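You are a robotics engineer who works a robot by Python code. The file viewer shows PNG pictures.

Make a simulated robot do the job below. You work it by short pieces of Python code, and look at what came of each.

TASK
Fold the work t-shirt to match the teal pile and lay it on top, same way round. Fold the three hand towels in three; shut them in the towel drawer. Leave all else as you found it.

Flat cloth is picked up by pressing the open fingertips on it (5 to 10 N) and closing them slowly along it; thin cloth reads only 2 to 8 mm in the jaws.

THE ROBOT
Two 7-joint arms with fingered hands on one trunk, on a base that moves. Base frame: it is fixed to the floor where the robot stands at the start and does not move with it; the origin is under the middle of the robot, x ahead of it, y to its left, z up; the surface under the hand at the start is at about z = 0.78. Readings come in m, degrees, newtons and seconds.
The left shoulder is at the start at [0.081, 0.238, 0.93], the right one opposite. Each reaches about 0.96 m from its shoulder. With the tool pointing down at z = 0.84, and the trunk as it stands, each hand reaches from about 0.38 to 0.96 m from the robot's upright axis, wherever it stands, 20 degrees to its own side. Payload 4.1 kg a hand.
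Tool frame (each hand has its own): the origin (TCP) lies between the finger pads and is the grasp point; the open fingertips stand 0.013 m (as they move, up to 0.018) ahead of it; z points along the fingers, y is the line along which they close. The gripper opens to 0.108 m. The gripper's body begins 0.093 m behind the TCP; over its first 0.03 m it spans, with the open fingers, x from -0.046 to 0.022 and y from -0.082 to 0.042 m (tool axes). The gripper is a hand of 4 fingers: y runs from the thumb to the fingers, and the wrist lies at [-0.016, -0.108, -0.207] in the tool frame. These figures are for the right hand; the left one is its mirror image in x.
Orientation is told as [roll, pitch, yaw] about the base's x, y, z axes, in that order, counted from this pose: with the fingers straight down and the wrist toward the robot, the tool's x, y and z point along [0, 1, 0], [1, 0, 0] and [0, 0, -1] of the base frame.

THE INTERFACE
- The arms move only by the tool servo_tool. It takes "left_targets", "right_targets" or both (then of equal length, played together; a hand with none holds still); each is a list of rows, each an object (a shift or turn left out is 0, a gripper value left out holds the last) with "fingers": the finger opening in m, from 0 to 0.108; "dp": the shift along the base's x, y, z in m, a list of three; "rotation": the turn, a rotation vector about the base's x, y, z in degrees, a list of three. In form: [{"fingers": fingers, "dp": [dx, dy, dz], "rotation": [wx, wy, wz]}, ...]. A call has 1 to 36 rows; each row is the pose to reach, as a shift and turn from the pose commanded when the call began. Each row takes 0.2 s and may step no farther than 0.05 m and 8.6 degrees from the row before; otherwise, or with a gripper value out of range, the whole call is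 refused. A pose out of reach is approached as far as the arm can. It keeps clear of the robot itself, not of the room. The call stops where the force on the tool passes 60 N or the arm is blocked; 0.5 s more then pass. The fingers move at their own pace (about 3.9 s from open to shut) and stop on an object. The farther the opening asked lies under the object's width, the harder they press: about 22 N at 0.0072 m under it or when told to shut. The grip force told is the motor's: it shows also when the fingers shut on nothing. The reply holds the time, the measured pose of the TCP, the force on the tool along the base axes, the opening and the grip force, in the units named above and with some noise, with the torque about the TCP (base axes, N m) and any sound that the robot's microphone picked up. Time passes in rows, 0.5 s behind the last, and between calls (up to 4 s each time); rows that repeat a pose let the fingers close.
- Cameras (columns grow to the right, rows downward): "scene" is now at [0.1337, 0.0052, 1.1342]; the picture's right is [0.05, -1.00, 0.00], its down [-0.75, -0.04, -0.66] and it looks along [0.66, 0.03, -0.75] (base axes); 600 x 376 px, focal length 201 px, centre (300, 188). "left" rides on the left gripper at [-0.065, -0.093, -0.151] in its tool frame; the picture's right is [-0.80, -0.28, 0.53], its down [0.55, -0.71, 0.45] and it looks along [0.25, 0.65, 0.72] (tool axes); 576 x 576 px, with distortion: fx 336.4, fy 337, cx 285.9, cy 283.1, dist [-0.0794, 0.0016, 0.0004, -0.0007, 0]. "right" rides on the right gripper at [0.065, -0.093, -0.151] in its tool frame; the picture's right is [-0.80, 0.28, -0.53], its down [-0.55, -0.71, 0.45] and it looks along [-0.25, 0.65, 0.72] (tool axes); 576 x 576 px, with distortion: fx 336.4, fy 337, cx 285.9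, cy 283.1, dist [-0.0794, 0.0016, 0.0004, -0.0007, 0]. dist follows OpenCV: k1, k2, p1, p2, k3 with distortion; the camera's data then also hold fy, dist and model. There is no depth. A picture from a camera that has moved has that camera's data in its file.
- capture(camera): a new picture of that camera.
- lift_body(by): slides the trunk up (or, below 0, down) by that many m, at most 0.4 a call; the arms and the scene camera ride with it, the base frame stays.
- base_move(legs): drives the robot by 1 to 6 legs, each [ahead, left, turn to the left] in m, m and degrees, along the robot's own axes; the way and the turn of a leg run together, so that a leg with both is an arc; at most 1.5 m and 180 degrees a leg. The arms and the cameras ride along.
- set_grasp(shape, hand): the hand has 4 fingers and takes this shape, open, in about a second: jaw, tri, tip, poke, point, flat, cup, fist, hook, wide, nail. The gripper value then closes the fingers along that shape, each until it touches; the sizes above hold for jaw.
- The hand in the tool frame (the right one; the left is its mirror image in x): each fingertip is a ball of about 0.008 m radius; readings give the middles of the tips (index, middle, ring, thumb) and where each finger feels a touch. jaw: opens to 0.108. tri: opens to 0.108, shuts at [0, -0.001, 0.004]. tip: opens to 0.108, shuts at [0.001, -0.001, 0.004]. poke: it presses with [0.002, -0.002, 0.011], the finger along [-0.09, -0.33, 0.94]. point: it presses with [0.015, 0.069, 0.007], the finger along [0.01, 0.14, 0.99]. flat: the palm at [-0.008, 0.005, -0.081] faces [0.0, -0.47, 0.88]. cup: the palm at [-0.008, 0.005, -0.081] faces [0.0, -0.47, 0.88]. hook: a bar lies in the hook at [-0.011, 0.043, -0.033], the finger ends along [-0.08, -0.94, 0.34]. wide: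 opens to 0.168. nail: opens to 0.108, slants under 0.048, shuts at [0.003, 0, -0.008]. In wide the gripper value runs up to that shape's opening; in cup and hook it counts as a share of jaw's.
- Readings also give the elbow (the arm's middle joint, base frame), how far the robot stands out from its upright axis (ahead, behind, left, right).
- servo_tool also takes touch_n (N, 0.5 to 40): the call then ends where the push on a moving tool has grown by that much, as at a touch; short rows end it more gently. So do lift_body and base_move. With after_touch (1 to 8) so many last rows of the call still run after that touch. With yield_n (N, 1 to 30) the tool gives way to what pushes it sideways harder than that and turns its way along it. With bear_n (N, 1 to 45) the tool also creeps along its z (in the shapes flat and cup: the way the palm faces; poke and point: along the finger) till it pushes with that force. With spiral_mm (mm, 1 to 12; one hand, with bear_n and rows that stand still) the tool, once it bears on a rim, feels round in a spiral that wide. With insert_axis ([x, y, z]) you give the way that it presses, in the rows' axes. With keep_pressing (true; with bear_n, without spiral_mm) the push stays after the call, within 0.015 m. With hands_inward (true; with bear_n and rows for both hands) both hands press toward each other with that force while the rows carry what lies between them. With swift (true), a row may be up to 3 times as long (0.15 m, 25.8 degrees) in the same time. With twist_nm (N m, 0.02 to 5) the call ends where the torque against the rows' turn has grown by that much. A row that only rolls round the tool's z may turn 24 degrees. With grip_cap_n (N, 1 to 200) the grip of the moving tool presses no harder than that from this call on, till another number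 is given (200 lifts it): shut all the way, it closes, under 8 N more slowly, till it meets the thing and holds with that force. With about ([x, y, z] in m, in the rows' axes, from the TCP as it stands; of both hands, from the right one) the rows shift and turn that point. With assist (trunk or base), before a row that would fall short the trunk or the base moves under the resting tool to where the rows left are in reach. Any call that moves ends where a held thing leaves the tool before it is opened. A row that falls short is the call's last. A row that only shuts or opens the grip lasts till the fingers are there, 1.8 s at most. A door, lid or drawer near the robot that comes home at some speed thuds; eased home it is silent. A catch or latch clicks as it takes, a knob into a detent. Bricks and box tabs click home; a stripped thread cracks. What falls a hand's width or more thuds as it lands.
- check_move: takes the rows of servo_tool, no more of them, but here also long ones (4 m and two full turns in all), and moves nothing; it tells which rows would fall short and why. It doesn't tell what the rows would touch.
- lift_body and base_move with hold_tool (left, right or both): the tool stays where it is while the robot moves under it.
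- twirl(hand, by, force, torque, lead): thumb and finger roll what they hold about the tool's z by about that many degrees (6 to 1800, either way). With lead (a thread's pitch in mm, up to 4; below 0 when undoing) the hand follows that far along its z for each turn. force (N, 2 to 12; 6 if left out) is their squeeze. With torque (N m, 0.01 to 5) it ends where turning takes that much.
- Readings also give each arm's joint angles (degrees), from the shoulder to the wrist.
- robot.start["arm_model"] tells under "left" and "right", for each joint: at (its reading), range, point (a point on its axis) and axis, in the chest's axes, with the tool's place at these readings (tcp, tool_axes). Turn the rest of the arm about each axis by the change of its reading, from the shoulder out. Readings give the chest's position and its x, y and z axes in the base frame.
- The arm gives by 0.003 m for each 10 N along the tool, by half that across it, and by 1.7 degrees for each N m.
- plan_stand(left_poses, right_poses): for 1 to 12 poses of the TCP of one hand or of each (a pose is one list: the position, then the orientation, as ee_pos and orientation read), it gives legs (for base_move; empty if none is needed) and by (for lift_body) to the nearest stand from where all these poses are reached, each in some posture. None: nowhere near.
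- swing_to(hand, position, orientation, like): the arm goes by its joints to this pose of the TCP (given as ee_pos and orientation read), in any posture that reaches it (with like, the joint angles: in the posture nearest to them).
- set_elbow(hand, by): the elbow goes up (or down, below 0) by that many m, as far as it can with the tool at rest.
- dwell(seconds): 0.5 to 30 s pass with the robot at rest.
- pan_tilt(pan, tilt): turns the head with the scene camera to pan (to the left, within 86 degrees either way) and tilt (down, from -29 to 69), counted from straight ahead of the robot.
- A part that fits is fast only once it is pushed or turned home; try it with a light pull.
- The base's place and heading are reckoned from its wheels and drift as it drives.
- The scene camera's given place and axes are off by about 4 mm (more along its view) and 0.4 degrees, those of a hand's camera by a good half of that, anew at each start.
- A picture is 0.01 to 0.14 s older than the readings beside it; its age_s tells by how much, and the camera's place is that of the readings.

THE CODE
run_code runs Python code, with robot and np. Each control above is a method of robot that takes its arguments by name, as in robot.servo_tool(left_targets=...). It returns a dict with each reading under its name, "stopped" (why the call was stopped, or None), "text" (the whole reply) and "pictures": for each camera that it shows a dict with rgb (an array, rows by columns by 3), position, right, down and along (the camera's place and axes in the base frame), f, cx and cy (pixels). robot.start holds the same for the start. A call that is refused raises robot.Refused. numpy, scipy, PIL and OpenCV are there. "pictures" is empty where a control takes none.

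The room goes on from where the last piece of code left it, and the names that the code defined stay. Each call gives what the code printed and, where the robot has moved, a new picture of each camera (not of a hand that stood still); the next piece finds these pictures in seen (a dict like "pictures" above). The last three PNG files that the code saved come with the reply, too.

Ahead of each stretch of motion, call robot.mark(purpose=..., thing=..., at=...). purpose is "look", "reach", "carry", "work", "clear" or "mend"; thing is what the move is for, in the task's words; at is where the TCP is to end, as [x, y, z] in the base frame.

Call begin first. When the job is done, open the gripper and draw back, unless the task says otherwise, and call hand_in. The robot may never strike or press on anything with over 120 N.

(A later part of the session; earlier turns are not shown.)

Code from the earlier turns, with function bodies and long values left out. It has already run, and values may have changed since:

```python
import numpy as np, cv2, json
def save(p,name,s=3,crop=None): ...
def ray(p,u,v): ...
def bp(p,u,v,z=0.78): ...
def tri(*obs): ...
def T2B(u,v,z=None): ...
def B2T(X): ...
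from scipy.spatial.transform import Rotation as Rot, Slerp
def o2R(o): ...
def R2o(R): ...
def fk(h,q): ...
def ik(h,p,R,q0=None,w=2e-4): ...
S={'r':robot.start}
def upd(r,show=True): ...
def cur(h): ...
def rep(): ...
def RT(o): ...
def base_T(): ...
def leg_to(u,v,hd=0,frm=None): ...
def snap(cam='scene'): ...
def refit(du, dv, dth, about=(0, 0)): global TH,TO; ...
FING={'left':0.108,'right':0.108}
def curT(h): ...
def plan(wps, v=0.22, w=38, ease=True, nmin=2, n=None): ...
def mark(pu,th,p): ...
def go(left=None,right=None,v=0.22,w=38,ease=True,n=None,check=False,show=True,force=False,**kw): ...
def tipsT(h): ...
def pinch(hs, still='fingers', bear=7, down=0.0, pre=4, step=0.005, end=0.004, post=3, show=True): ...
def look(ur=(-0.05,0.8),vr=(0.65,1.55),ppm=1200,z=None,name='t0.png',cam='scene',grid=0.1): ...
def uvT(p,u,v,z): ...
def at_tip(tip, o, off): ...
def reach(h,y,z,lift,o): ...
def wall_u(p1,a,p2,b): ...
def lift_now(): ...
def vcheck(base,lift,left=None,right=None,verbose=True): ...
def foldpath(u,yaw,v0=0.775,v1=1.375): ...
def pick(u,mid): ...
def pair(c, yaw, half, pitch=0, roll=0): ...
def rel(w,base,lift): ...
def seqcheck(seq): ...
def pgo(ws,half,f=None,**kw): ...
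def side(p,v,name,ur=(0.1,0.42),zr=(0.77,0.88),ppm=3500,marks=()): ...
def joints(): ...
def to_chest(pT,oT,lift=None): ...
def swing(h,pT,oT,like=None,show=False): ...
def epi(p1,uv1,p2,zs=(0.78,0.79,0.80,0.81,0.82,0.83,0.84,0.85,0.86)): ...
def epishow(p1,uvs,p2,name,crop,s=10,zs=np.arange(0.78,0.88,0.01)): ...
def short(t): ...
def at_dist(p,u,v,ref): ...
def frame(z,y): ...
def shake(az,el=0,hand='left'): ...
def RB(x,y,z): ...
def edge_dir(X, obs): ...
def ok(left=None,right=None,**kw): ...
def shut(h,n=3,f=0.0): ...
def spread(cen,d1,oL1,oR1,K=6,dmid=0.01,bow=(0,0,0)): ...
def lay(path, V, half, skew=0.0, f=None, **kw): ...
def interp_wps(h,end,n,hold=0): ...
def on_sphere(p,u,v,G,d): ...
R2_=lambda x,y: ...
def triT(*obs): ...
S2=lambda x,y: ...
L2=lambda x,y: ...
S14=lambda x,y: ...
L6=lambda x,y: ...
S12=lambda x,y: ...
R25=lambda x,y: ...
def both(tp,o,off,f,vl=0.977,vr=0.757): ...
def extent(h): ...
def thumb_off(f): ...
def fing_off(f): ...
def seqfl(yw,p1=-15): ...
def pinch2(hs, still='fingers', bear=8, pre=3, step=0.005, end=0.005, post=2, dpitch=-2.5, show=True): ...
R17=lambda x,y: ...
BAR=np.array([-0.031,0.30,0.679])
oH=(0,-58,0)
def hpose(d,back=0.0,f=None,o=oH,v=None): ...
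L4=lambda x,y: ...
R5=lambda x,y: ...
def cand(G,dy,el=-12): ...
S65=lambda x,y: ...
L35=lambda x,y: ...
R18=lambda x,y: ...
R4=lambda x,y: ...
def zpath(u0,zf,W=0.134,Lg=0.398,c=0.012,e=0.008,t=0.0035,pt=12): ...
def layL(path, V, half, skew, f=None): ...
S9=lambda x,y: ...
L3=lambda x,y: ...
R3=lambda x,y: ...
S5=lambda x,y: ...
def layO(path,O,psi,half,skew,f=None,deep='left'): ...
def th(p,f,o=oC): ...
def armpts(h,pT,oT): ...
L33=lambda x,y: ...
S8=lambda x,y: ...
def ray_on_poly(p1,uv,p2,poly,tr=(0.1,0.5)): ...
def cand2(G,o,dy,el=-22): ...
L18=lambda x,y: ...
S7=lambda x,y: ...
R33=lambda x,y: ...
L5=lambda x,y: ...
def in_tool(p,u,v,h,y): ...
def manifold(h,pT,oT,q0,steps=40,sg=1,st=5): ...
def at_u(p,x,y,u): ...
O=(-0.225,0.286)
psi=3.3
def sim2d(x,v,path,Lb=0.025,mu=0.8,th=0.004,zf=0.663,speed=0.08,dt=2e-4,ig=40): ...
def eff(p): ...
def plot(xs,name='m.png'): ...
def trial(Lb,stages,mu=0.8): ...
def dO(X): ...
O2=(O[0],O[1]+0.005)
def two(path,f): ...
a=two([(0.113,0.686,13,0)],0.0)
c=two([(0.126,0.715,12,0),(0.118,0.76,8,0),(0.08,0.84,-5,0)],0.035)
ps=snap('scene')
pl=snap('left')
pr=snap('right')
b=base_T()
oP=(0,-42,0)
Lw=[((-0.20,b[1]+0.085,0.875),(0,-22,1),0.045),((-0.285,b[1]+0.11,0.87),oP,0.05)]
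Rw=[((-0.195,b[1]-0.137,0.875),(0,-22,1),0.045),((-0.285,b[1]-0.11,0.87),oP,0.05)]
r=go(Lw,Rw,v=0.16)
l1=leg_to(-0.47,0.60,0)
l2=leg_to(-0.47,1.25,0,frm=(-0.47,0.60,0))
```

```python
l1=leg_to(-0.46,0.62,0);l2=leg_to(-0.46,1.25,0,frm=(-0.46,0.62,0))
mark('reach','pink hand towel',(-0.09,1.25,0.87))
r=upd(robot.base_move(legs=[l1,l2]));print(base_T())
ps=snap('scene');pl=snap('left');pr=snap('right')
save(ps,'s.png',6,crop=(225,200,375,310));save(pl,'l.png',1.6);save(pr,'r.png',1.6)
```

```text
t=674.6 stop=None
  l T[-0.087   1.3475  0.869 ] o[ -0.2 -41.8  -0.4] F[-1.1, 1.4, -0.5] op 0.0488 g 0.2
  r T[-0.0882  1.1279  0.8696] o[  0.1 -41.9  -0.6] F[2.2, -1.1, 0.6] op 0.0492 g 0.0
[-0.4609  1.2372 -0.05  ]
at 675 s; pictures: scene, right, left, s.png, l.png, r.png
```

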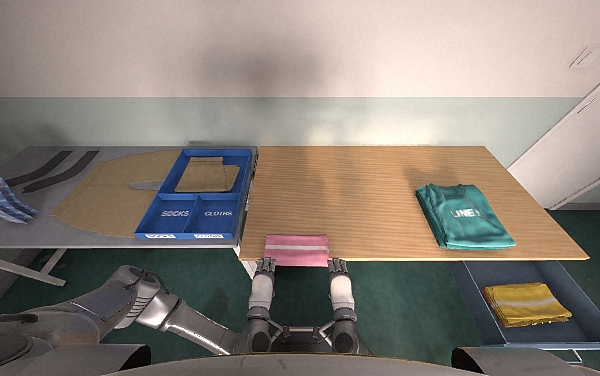

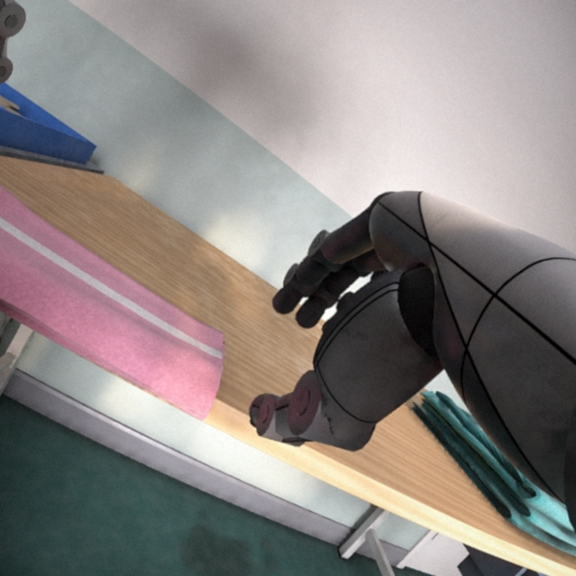

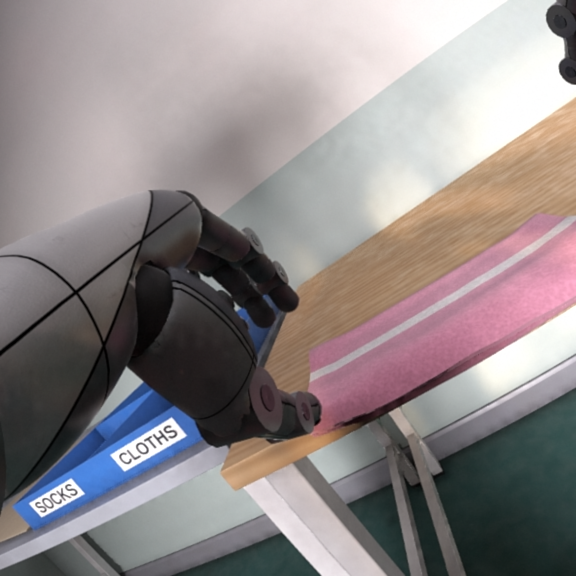

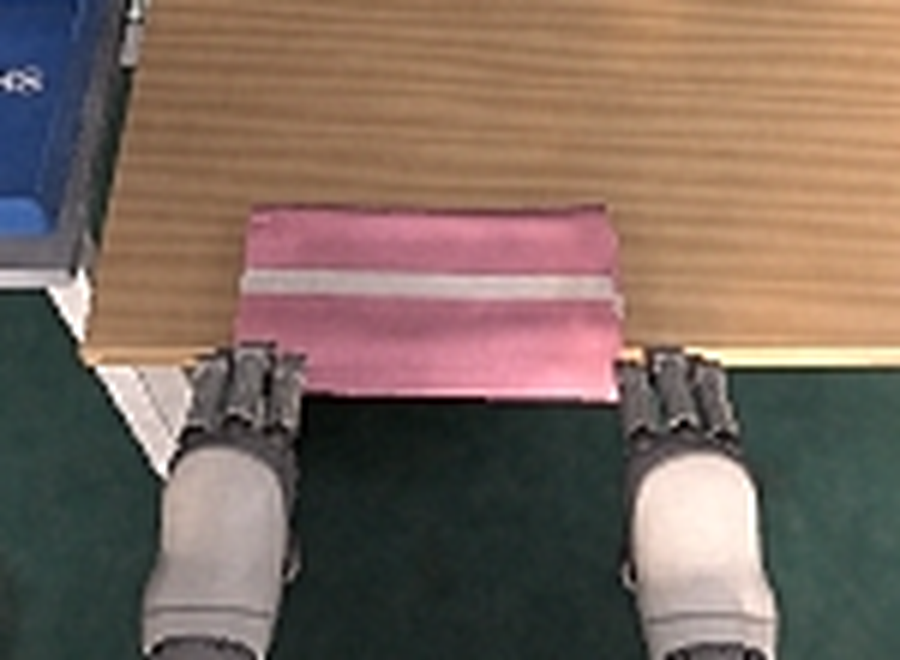

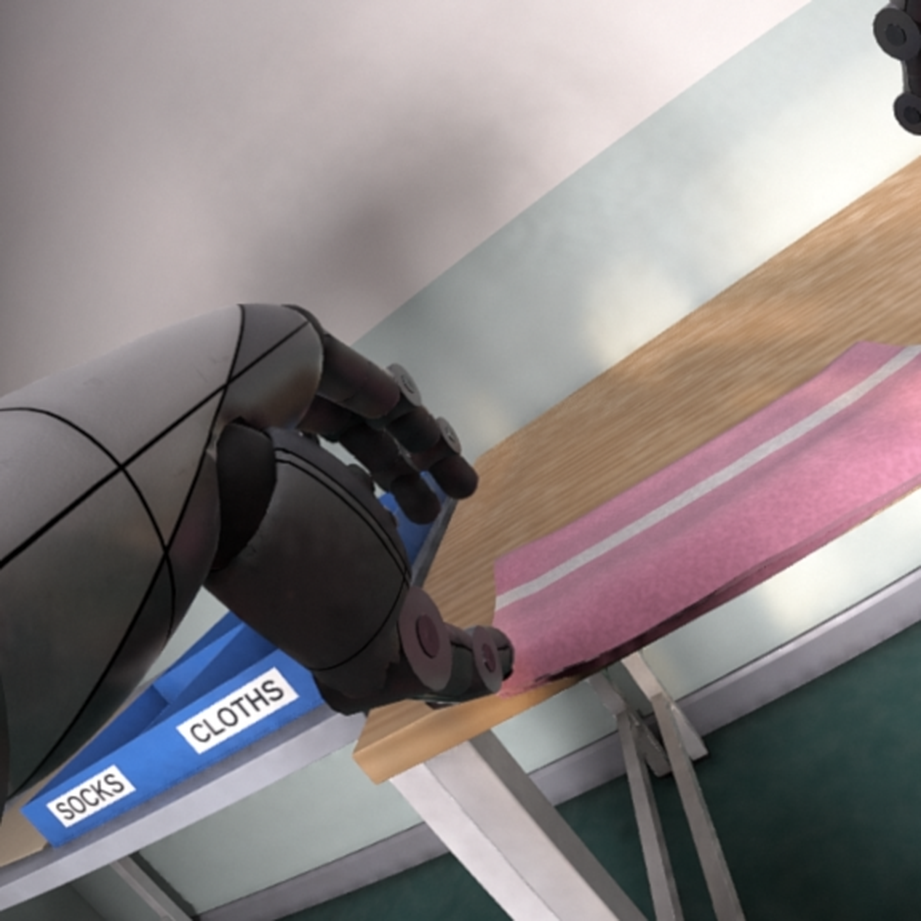

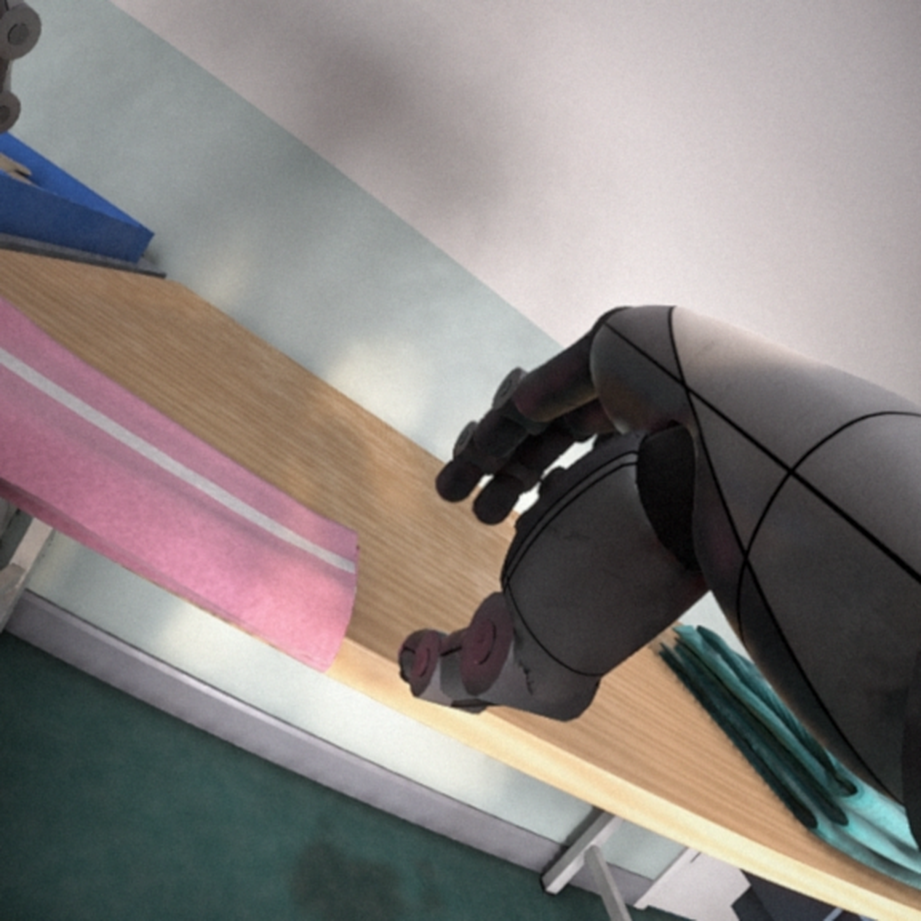

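```python
print('nearR',triT((ps,327.8,266.5),(pr,203,417)))
for nm,x,y,z in (('farR',608,208,0.79),('farL',250,212,0.79),('nearR',617,400,0.785),('nearL',305,393,0.785),('L',234,345,0.79),('tab',800,350,0.78),('tabL',84,349,0.78)): print(nm,B2T(bp(ps,225+x/6,200+y/6,z)).round(3))
print('table corner',triT((ps,225+84/6,200+349/6),(pl,354/1.6,755/1.6)))
print('edge by L',[B2T(bp(pl,x/1.6,y/1.6,0.78)).round(3) for x,y in((354,755),(440,720))],'R',[B2T(bp(pr,x/1.6,y/1.6,0.78)).round(3) for x,y in((350,645),(620,770))])
poly=[(x/1.6,y/1.6) for x,y in((497,693),(560,672),(620,645),(700,603),(800,548),(920,477))]
for x,y in((320,393),(400,396),(480,398),(560,400)): print(ray_on_poly(ps,(225+x/6,200+y/6),pl,poly,(0.7,1.2)))
save(pl,'l.png',3.2,crop=(296,270,576,470));save(pr,'r.png',3.8,crop=(0,270,240,450))
```

```text
nearR (array([-0.0443,  1.1268,  0.7847]), array([0.0007, 0.0007]))
farR [0.096 1.12  0.79 ]
farL [0.093 1.392 0.79 ]
nearR [-0.045  1.126  0.785]
nearL [-0.04   1.341  0.785]
L [-0.008  1.392  0.79 ]
tab [-0.009  0.992  0.78 ]
tabL [-0.007  1.5    0.78 ]
table corner (array([-0.0091,  1.5008,  0.7819]), array([0.0015, 0.0015]))
edge by L [array([-0.007,  1.505,  0.78 ]), array([-0.015,  1.439,  0.78 ])] R [array([-0.008,  1.113,  0.78 ]), array([0.007, 0.904, 0.78 ])]
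(np.float64(0.08696714429625811), np.float64(0.8954999999999784), array([-0.0403,  1.3303,  0.7855]))
(np.float64(0.18047101233897067), np.float64(0.8909999999999789), array([-0.0425,  1.2752,  0.7856]))
(np.float64(0.05081982120903649), np.float64(0.8894999999999791), array([-0.0442,  1.2202,  0.7864]))
(np.float64(40.32842384251778), np.float64(0.9009999999999778), array([-0.0428,  1.1646,  0.778 ]))
at 675 s; pictures: l.png, r.png
```

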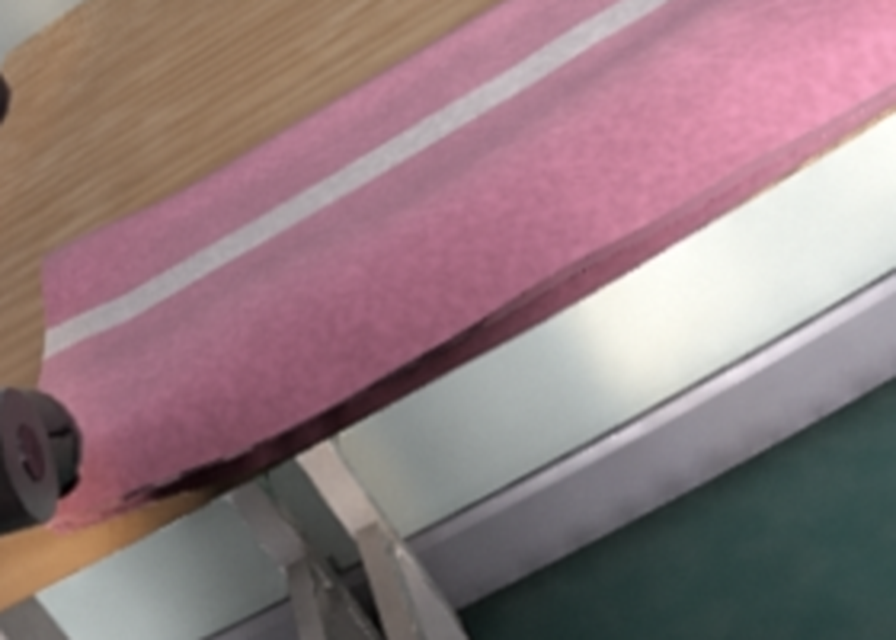

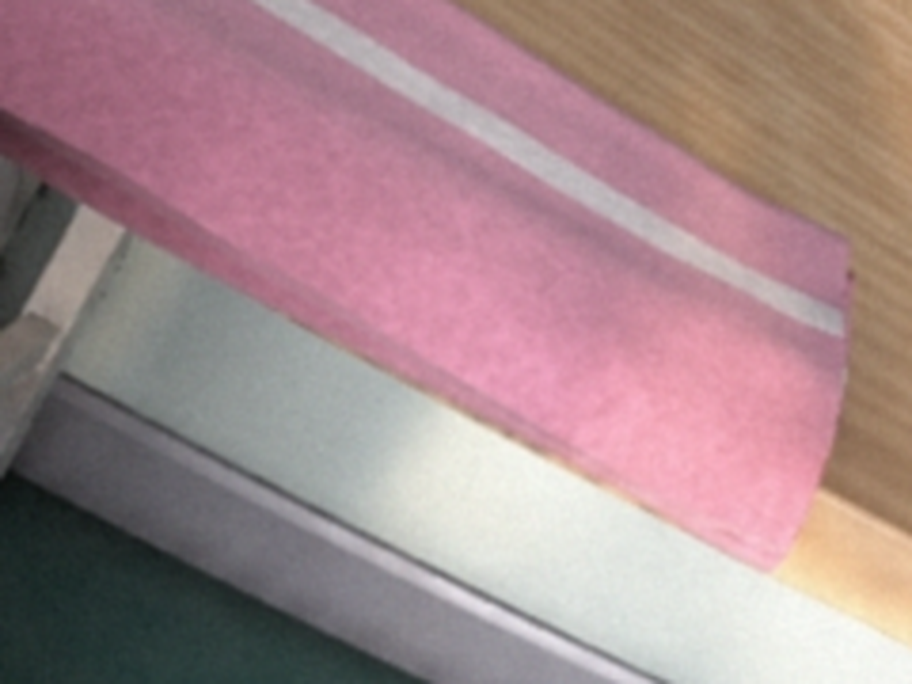

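```python
Vp=1.258;hf=0.107
def both(path,V=Vp,half=hf): return [((u,V+half,z),(0,p,0),f) for u,z,p,f in path],[((u,V-half,z),(0,p,0),f) for u,z,p,f in path]
for pt in (-58,-52,-46):
    Lw,Rw=both([(-0.082,0.815,(pt-42)/2,0.05),(-0.062,0.785,pt,0.05),(-0.022,0.783,pt,0.05),(-0.02,0.794,pt,0.0),(-0.01,0.86,pt+15,0),(0.0,0.93,-15,0)])
    print(pt,end=' ');go(Lw,Rw,v=0.15,check=True)
```

```text
-58 13 every row is in reach
-52 13 every row is in reach
-46 12 every row is in reach
at 675 s; pictures: scene
```

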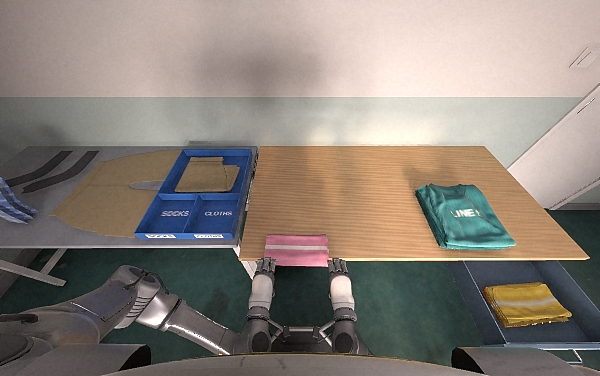

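```python
pt=-57
Lw,Rw=both([(-0.082,0.818,-50,0.05),(-0.064,0.787,pt,0.05),(-0.022,0.783,pt,0.05)])
mark('reach','pink hand towel',(-0.022,Vp,0.783))
r=go(Lw,Rw,v=0.09);print(tipsT('left'),tipsT('right'))
ps=snap('scene');pl=snap('left');pr=snap('right')
save(ps,'s.png',6,crop=(225,200,375,310));save(pl,'l.png',3.2,crop=(200,230,480,480));save(pr,'r.png',3.2,crop=(96,230,376,480))
```

```text
t=676.9 stop=None
  l T[-0.0218  1.3633  0.7834] o[  0.4 -57.   -0.5] F[-2.2, 1.2, 0.5] op 0.0488 g 0.1
  r T[-0.0219  1.1494  0.7825] o[  0.3 -56.8  -0.2] F[0.0, -3.6, 0.7] op 0.0494 g 0.0
  left joints allow a turn about the tool's z of: [300.0, -40.0]
  right joints allow a turn about the tool's z of: [40.0, -320.0]
[[-0.001   1.3535  0.8082]
 [-0.0007  1.3721  0.8081]
 [-0.0043  1.3914  0.8121]
 [-0.0375  1.3661  0.7543]] [[ 0.0002  1.1576  0.8066]
 [-0.0007  1.1409  0.8081]
 [-0.0032  1.1212  0.8087]
 [-0.0374  1.1458  0.7534]]
at 677 s; pictures: scene, right, left, s.png, l.png, r.png
```

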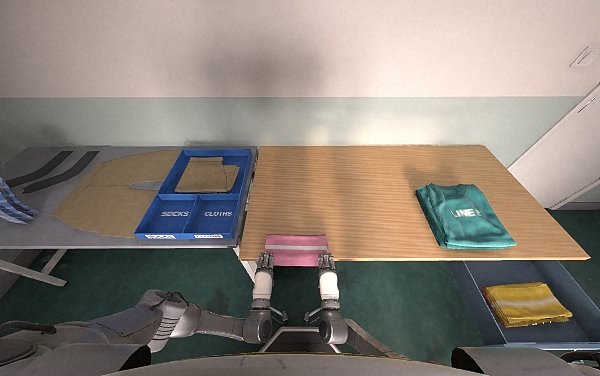

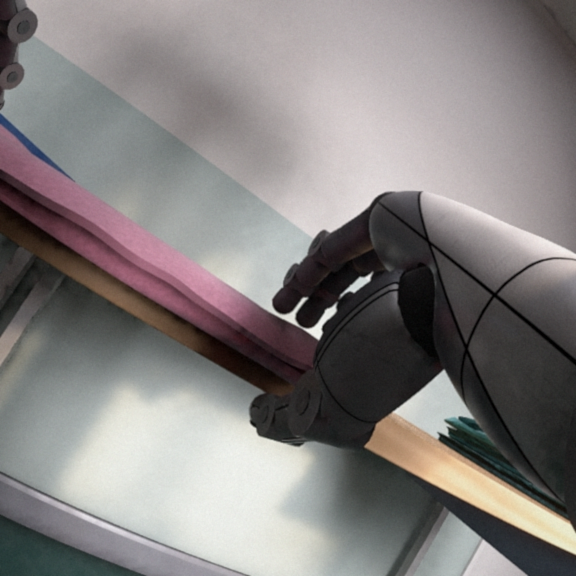

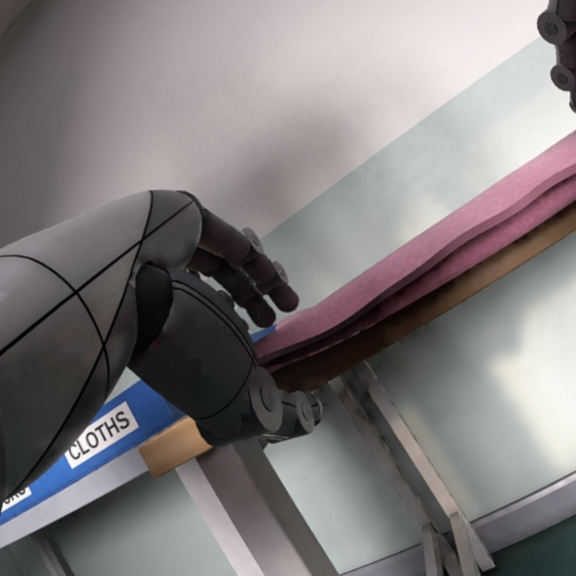

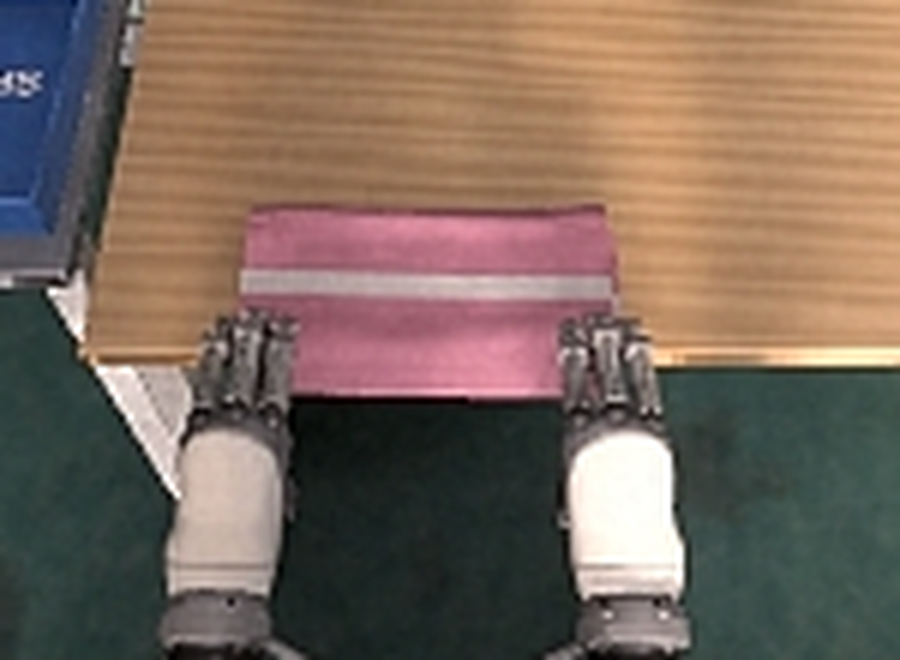

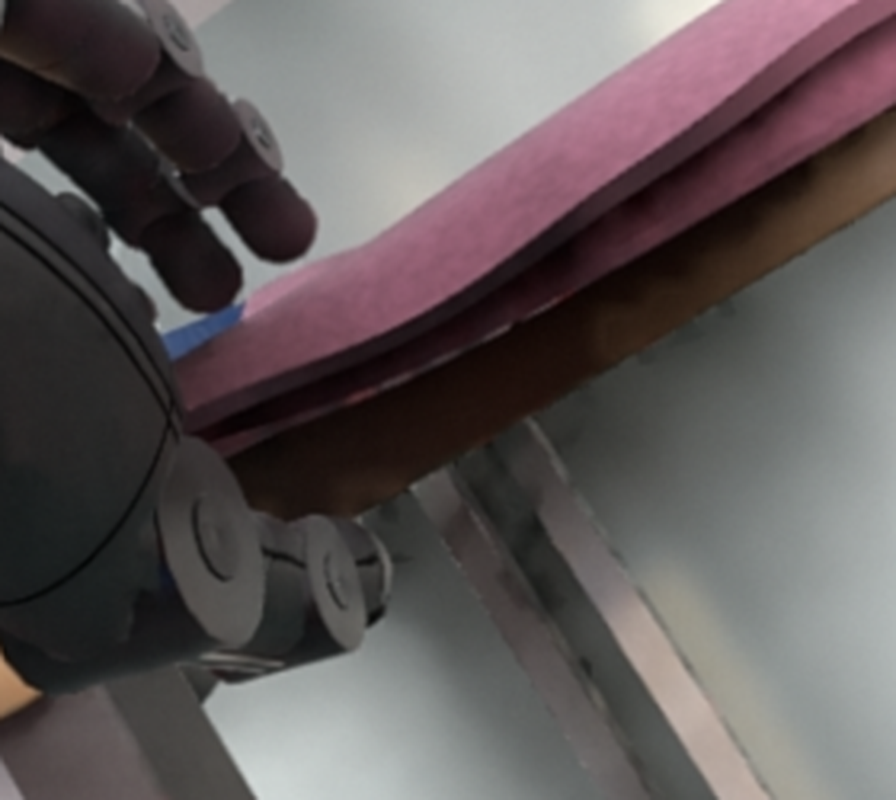

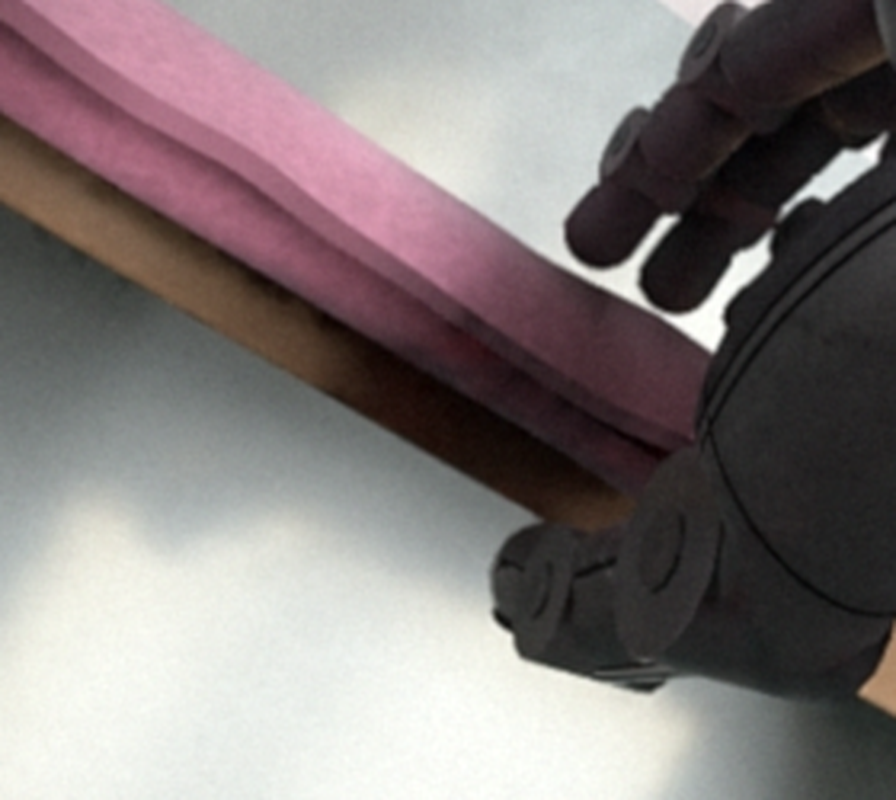

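```python
def rows_to(h,wps):
    p0,R0=cur(h);return [dict(dp=(T2B(*p)-p0).tolist(),rotation=Rot.from_matrix(RT(o)@R0.T).as_rotvec(degrees=True).tolist(),fingers=float(f)) for p,o,f in wps]
o=(0,pt,0);path=[]
for f,tu,tz in [(0.048,-0.029,0.755),(0.043,-0.024,0.759),(0.037,-0.023,0.763),(0.031,-0.0225,0.767),(0.025,-0.0225,0.771),(0.019,-0.0225,0.775),(0.013,-0.0225,0.779),(0.006,-0.0225,0.782),(0,-0.0225,0.784),(0,-0.0225,0.785),(0,-0.0225,0.785),(0,-0.0225,0.785)]:
    p=at_tip((tu,0,tz),o,thumb_off(max(f,0.004)));path.append((p[0],p[2],pt,f))
print(np.round(path,4))
Lw,Rw=both(path)
mark('reach','pink hand towel',(path[-1][0],Vp,path[-1][1]))
r=upd(robot.servo_tool(left_targets=rows_to('left',Lw),right_targets=rows_to('right',Rw)));FING['left']=0.0;FING['right']=0.0
print(tipsT('left'),tipsT('right'))
pl=snap('left');pr=snap('right')
save(pl,'l.png',3.2,crop=(200,230,480,480));save(pr,'r.png',3.2,crop=(96,230,376,480))
```

```text
[[ -0.0141   0.7835 -57.       0.048 ]
 [ -0.0104   0.7854 -57.       0.043 ]
 [ -0.0111   0.7869 -57.       0.037 ]
 [ -0.0122   0.7883 -57.       0.031 ]
 [ -0.0139   0.7898 -57.       0.025 ]
 [ -0.0155   0.7913 -57.       0.019 ]
 [ -0.0171   0.7928 -57.       0.013 ]
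 [ -0.019    0.7929 -57.       0.006 ]
 [ -0.0196   0.794  -57.       0.    ]
 [ -0.0196   0.795  -57.       0.    ]
 [ -0.0196   0.795  -57.       0.    ]
 [ -0.0196   0.795  -57.       0.    ]]
t=679.8 stop=None
  l T[-0.0201  1.3648  0.7953] o[ -0.6 -57.1   0.4] F[-1.0, -0.8, 1.8] op 0.0000 g 21.4
  r T[-0.0199  1.1516  0.7955] o[  0.2 -57.3  -0.2] F[1.5, -1.7, 2.1] op 0.0000 g 21.9
  left joints allow a turn about the tool's z of: [290.0, -40.0]
  right joints allow a turn about the tool's z of: [40.0, -320.0]
[[-0.0128  1.3563  0.7979]
 [-0.0129  1.3737  0.7971]
 [-0.0187  1.3925  0.7957]
 [-0.0231  1.3649  0.7819]] [[-0.014   1.1642  0.7979]
 [-0.0119  1.1404  0.8008]
 [-0.0174  1.123   0.7969]
 [-0.0232  1.1518  0.7817]]
at 680 s; pictures: scene, right, left, l.png, r.png
```

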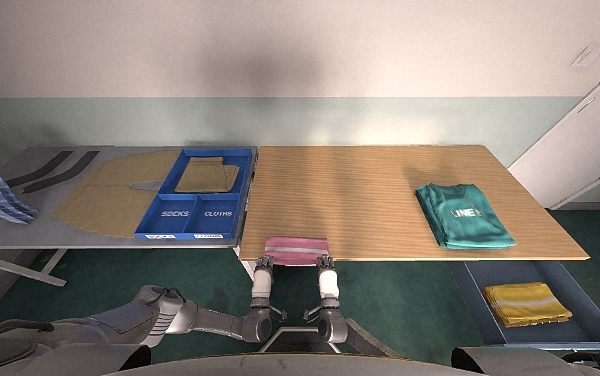

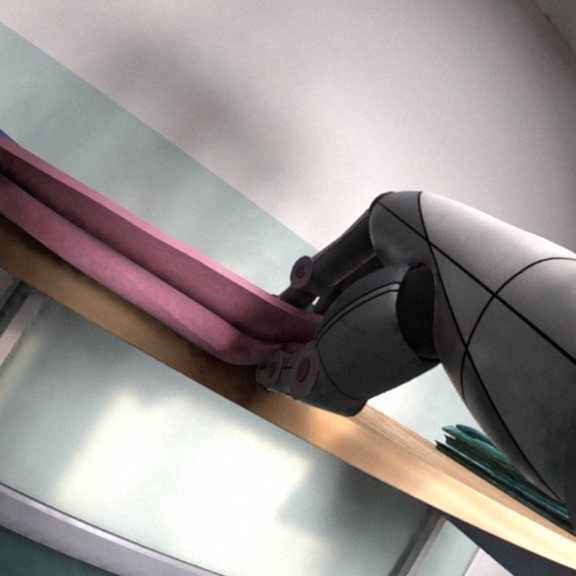

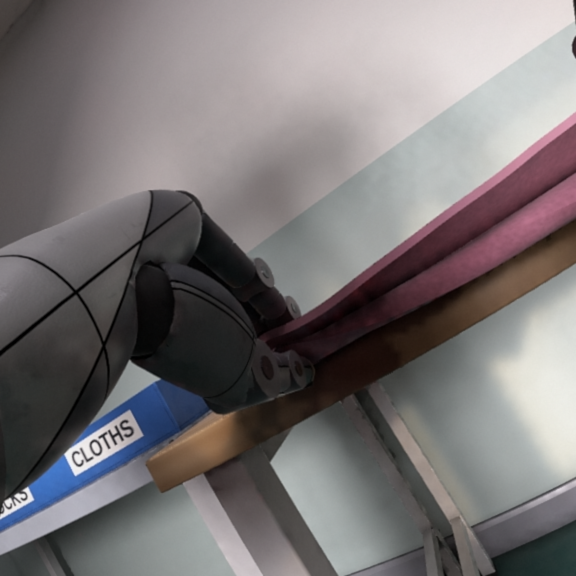

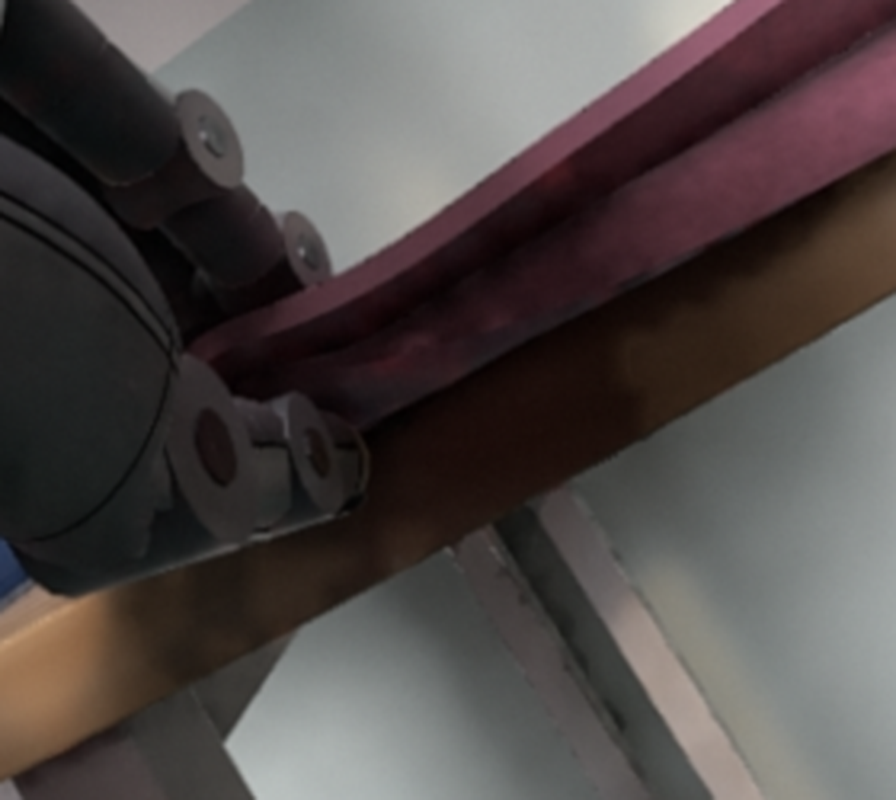

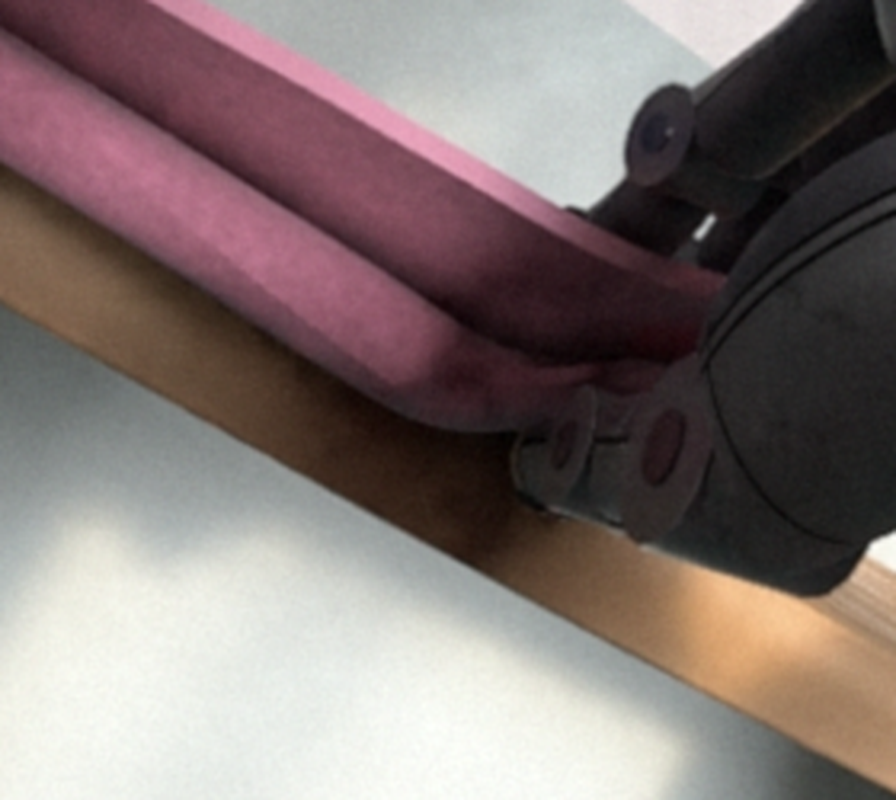

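```python
Lw,Rw=both([(-0.016,0.825,-50,0.0),(0.004,0.868,-36,0.0),(0.018,0.905,-22,0.0),(0.005,0.95,-10,0.0)])
mark('carry','pink hand towel',(0.005,Vp,0.95))
r=go(Lw,Rw,v=0.08,w=25);joints()
ps=snap('scene');pl=snap('left');pr=snap('right')
save(ps,'s.png',6,crop=(225,180,375,310));save(pl,'l.png',1.6);save(pr,'r.png',1.6)
```

```text
t=683.1 stop=None
  l T[0.0051 1.3644 0.95  ] o[ 0.1 -9.9 -0.2] F[1.6, -2.3, -1.3] op 0.0000 g 21.7
  r T[0.0042 1.1512 0.9492] o[ -0.1 -10.1   0.4] F[0.2, 2.8, -1.6] op 0.0000 g 22.1
  left joints allow a turn about the tool's z of: [290.0, -50.0]
  right joints allow a turn about the tool's z of: [30.0, -330.0]
left [38.5, 45.9, -96.1, 123.4, -13.6, -84.1, 106.9] elbow [-0.1598  1.7083  1.21  ]
right [-3.7, 13.2, -46.7, 117.1, -28.2, -72.5, 48.8] elbow [-0.3952  0.9349  1.045 ]
at 683 s; pictures: scene, right, left, s.png, l.png, r.png
```

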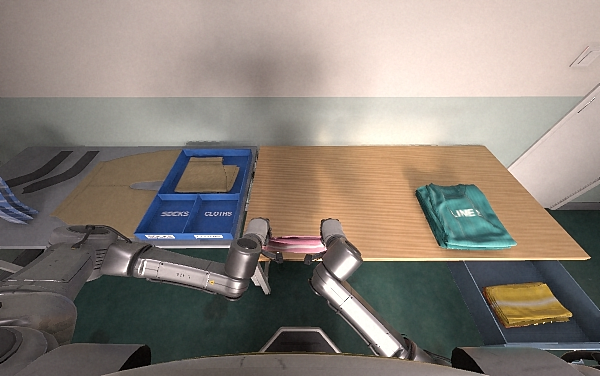

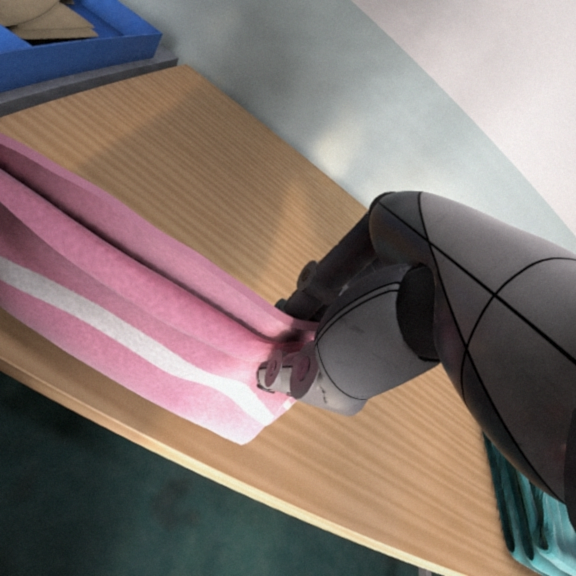

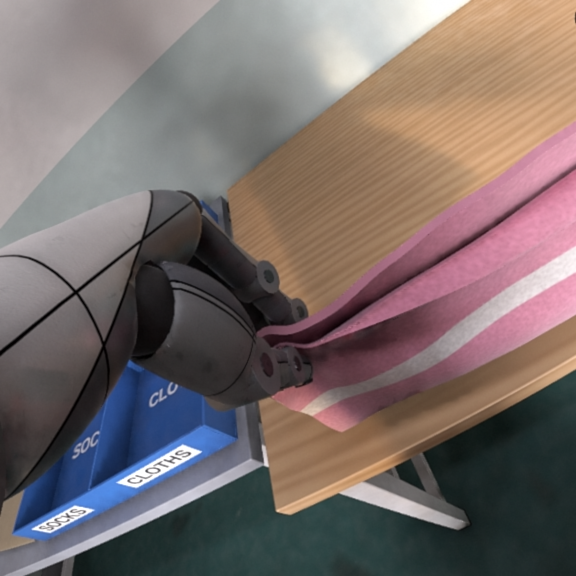

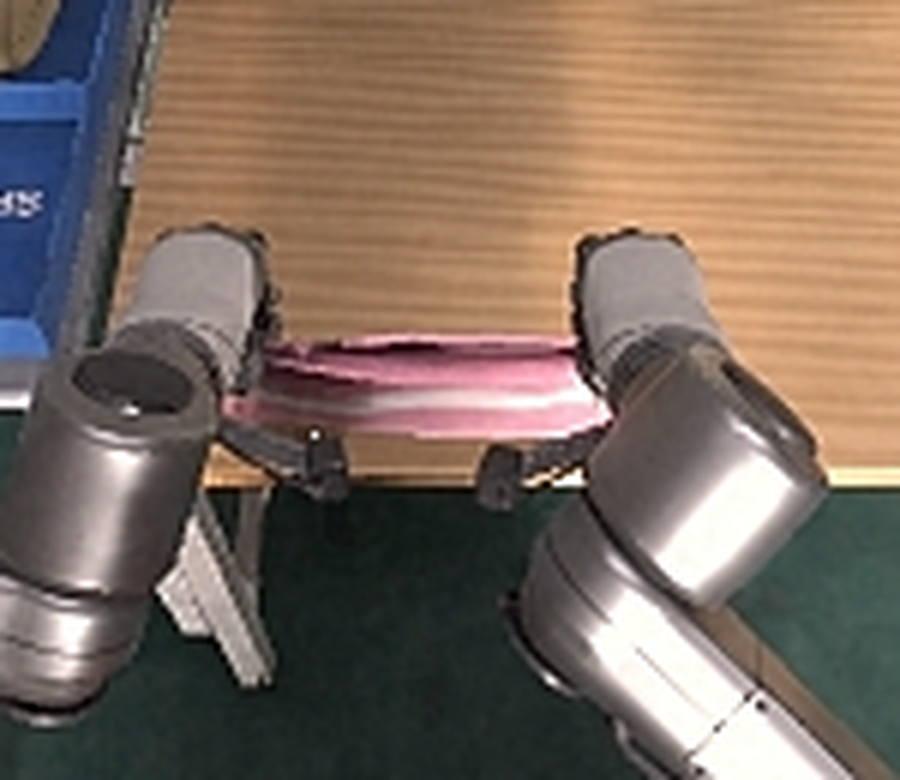

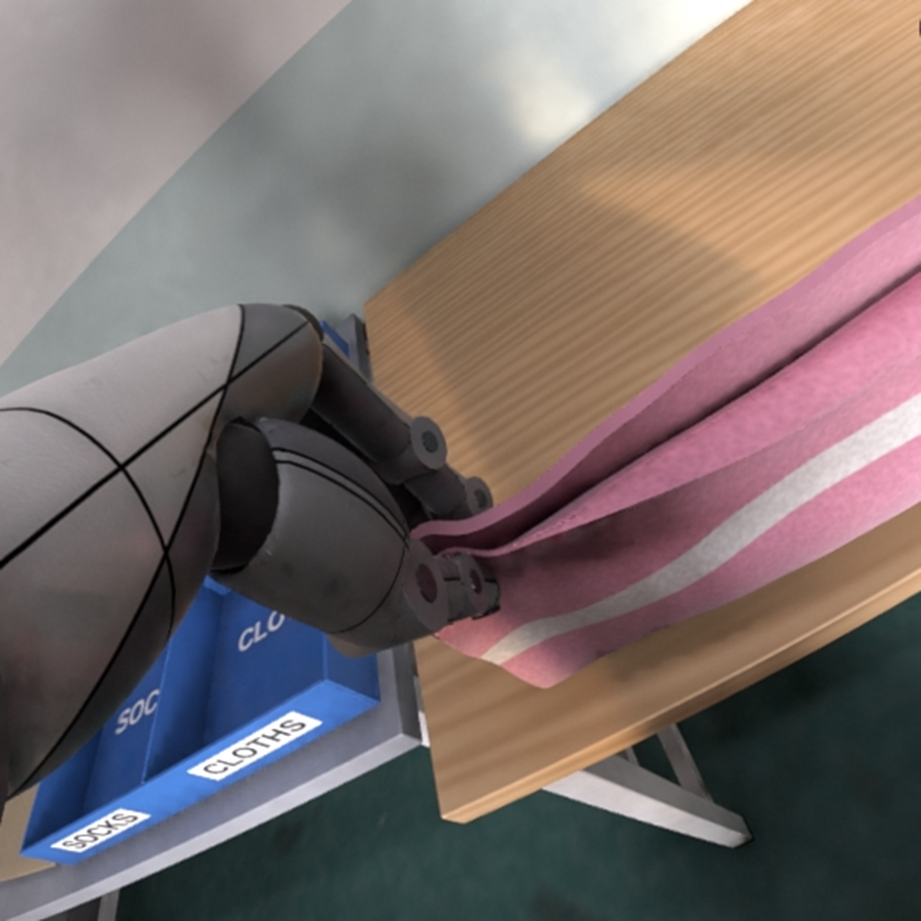

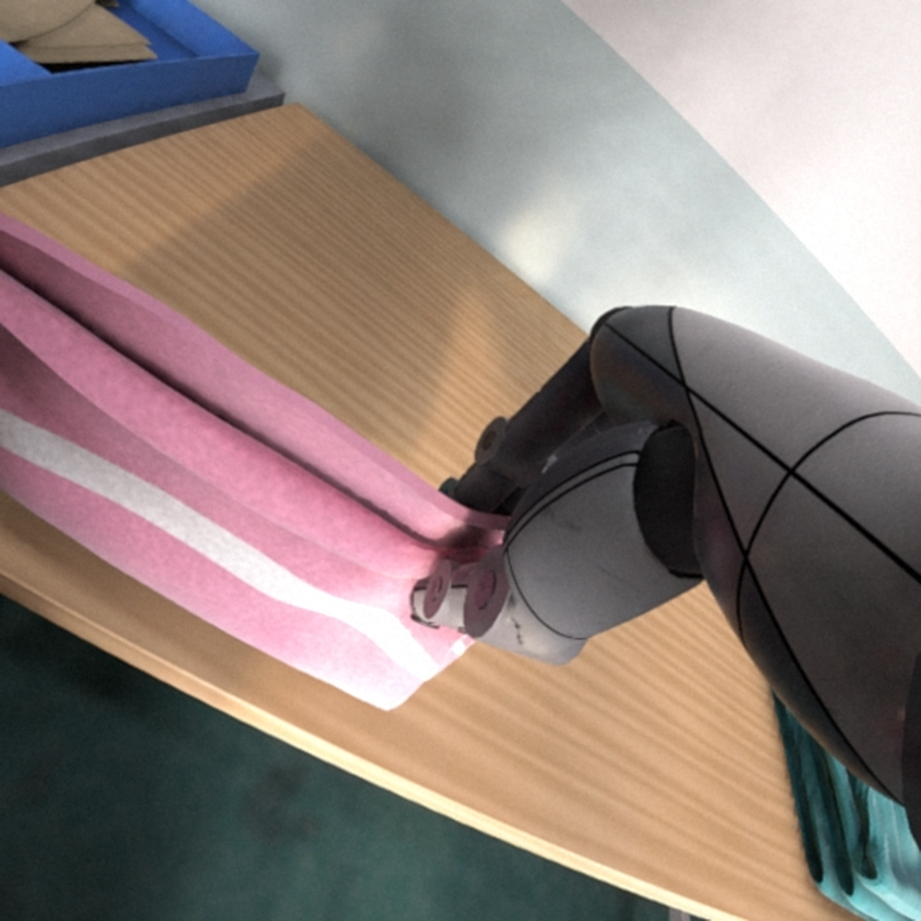

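```python
print(BAR,oH)
for base in ((-0.66,0.35,0),(-0.64,0.40,0),(-0.62,0.45,0),(-0.66,0.42,0)):
  for lift in (0.4965,0.38):
    lay_=[(0.0,0.90,0,0),(0.0,0.80,5,0),(0.06,0.75,8,0),(0.115,0.70,12,0),(0.10,0.82,0,0)]
    Lw,Rw=layO(lay_,O,psi,hf,0)
    print('lay',end=' ');vcheck(base,lift,Lw,Rw)
    R2=Rw+[((-0.33,0.25,0.84),(0,-35,0)),hpose(0.31,0.05),hpose(0.31),hpose(0.15),hpose(0)]
    L2=Lw+[((-0.25,0.62,0.95),(0,-10,0))]*5
    print('shut',end=' ');vcheck(base,lift,L2,R2)
```

```text
[-0.031  0.3    0.678] (0, -58, 0)
lay (-0.66, 0.35, 0) 0.4965 every row is in reach
shut (-0.66, 0.35, 0) 0.4965 right hand would fall short: row 7, 8, 9, 10 (row 7: the arm is stretched; short by 0.006 m and 1.0 degrees; the last pose is in reach with the trunk moved by -0.2 m; with assist the robot looks for a place from which the rows are in reach)
lay (-0.66, 0.35, 0) 0.38 every row is in reach
shut (-0.66, 0.35, 0) 0.38 every row is in reach
lay (-0.64, 0.4, 0) 0.4965 every row is in reach
shut (-0.64, 0.4, 0) 0.4965 right hand would fall short: row 8, 9, 10 (row 8: joint 7 at its end (1 is at the shoulder); short by 0.048 m and 0.0 degrees; the last pose is in reach with the trunk moved by -0.15 m; with assist the robot looks for a place from which the rows are in reach)
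lay (-0.64, 0.4, 0) 0.38 every row is in reach
shut (-0.64, 0.4, 0) 0.38 left hand would fall short: row 6, 7, 8, 9, 10 (row 6: joint 4 at its end (1 is at the shoulder); short by 0.032 m and 1.0 degrees; the last pose is in reach with the trunk moved by -0.3 m; with assist the robot looks for a place from which the rows are in reach)
lay (-0.62, 0.45, 0) 0.4965 every row is in reach
shut (-0.62, 0.45, 0) 0.4965 right hand would fall short: row 8, 9, 10 (row 8: joint 7 at its end (1 is at the shoulder); short by 0.041 m and 0.0 degrees; the last pose is in reach with the trunk moved by -0.15 m; with assist the robot looks for a place from which the rows are in reach)
lay (-0.62, 0.45, 0) 0.38 every row is in reach
shut (-0.62, 0.45, 0) 0.38 left hand would fall short: row 6, 7, 8, 9, 10 (row 6: joint 4 at its end (1 is at the shoulder); short by 0.02 m and 1.0 degrees; the last pose is in reach with the trunk moved by -0.35 m; with assist the robot looks for a place from which the rows are in reach)
lay (-0.66, 0.42, 0) 0.4965 every row is in reach
shut (-0.66, 0.42, 0) 0.4965 right hand would fall short: row 8, 9, 10 (row 8: joint 7 at its end (1 is at the shoulder); short by 0.039 m and 0.0 degrees; the last pose is in reach with the trunk moved by -0.15 m; with assist the robot looks for a place from which the rows are in reach)
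lay (-0.66, 0.42, 0) 0.38 every row is in reach
shut (-0.66, 0.42, 0) 0.38 left hand would fall short: row 6, 7, 8, 9, 10 (row 6: joint 4 at its end (1 is at the shoulder); short by 0.009 m and 0.0 degrees; the last pose is in reach with the trunk moved by -0.25 m; with assist the robot looks for a place from which the rows are in reach)
at 684 s; pictures: scene
```

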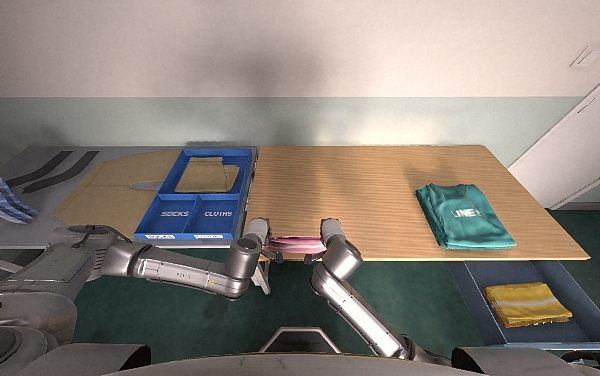

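```python
mark('carry','pink hand towel',(-0.224,0.31,0.99))
Lw,Rw=both([(-0.027,0.99,-3,0.0)],V=1.225)
r=go(Lw,Rw,v=0.1,show=False)
l1=leg_to(-0.46,0.62,0);l2=leg_to(-0.657,0.335,0,frm=(-0.46,0.62,0))
r=upd(robot.base_move(legs=[l1,l2]));print(base_T())
ps=snap('scene');pl=snap('left');pr=snap('right')
save(ps,'s.png',6,crop=(225,180,385,310));save(pl,'l.png',1.6);save(pr,'r.png',1.6)
```

```text
t=691.5 stop=None
  l T[-0.218   0.4378  0.9899] o[ 0.3 -3.  -0. ] F[0.5, -1.3, -1.0] op 0.0000 g 21.9
  r T[-0.217   0.2239  0.9908] o[-0.1 -3.1 -0. ] F[-0.5, 3.2, 0.2] op 0.0000 g 21.8
[-0.6506  0.3463  0.05  ]
at 692 s; pictures: scene, right, left, s.png, l.png, r.png
```

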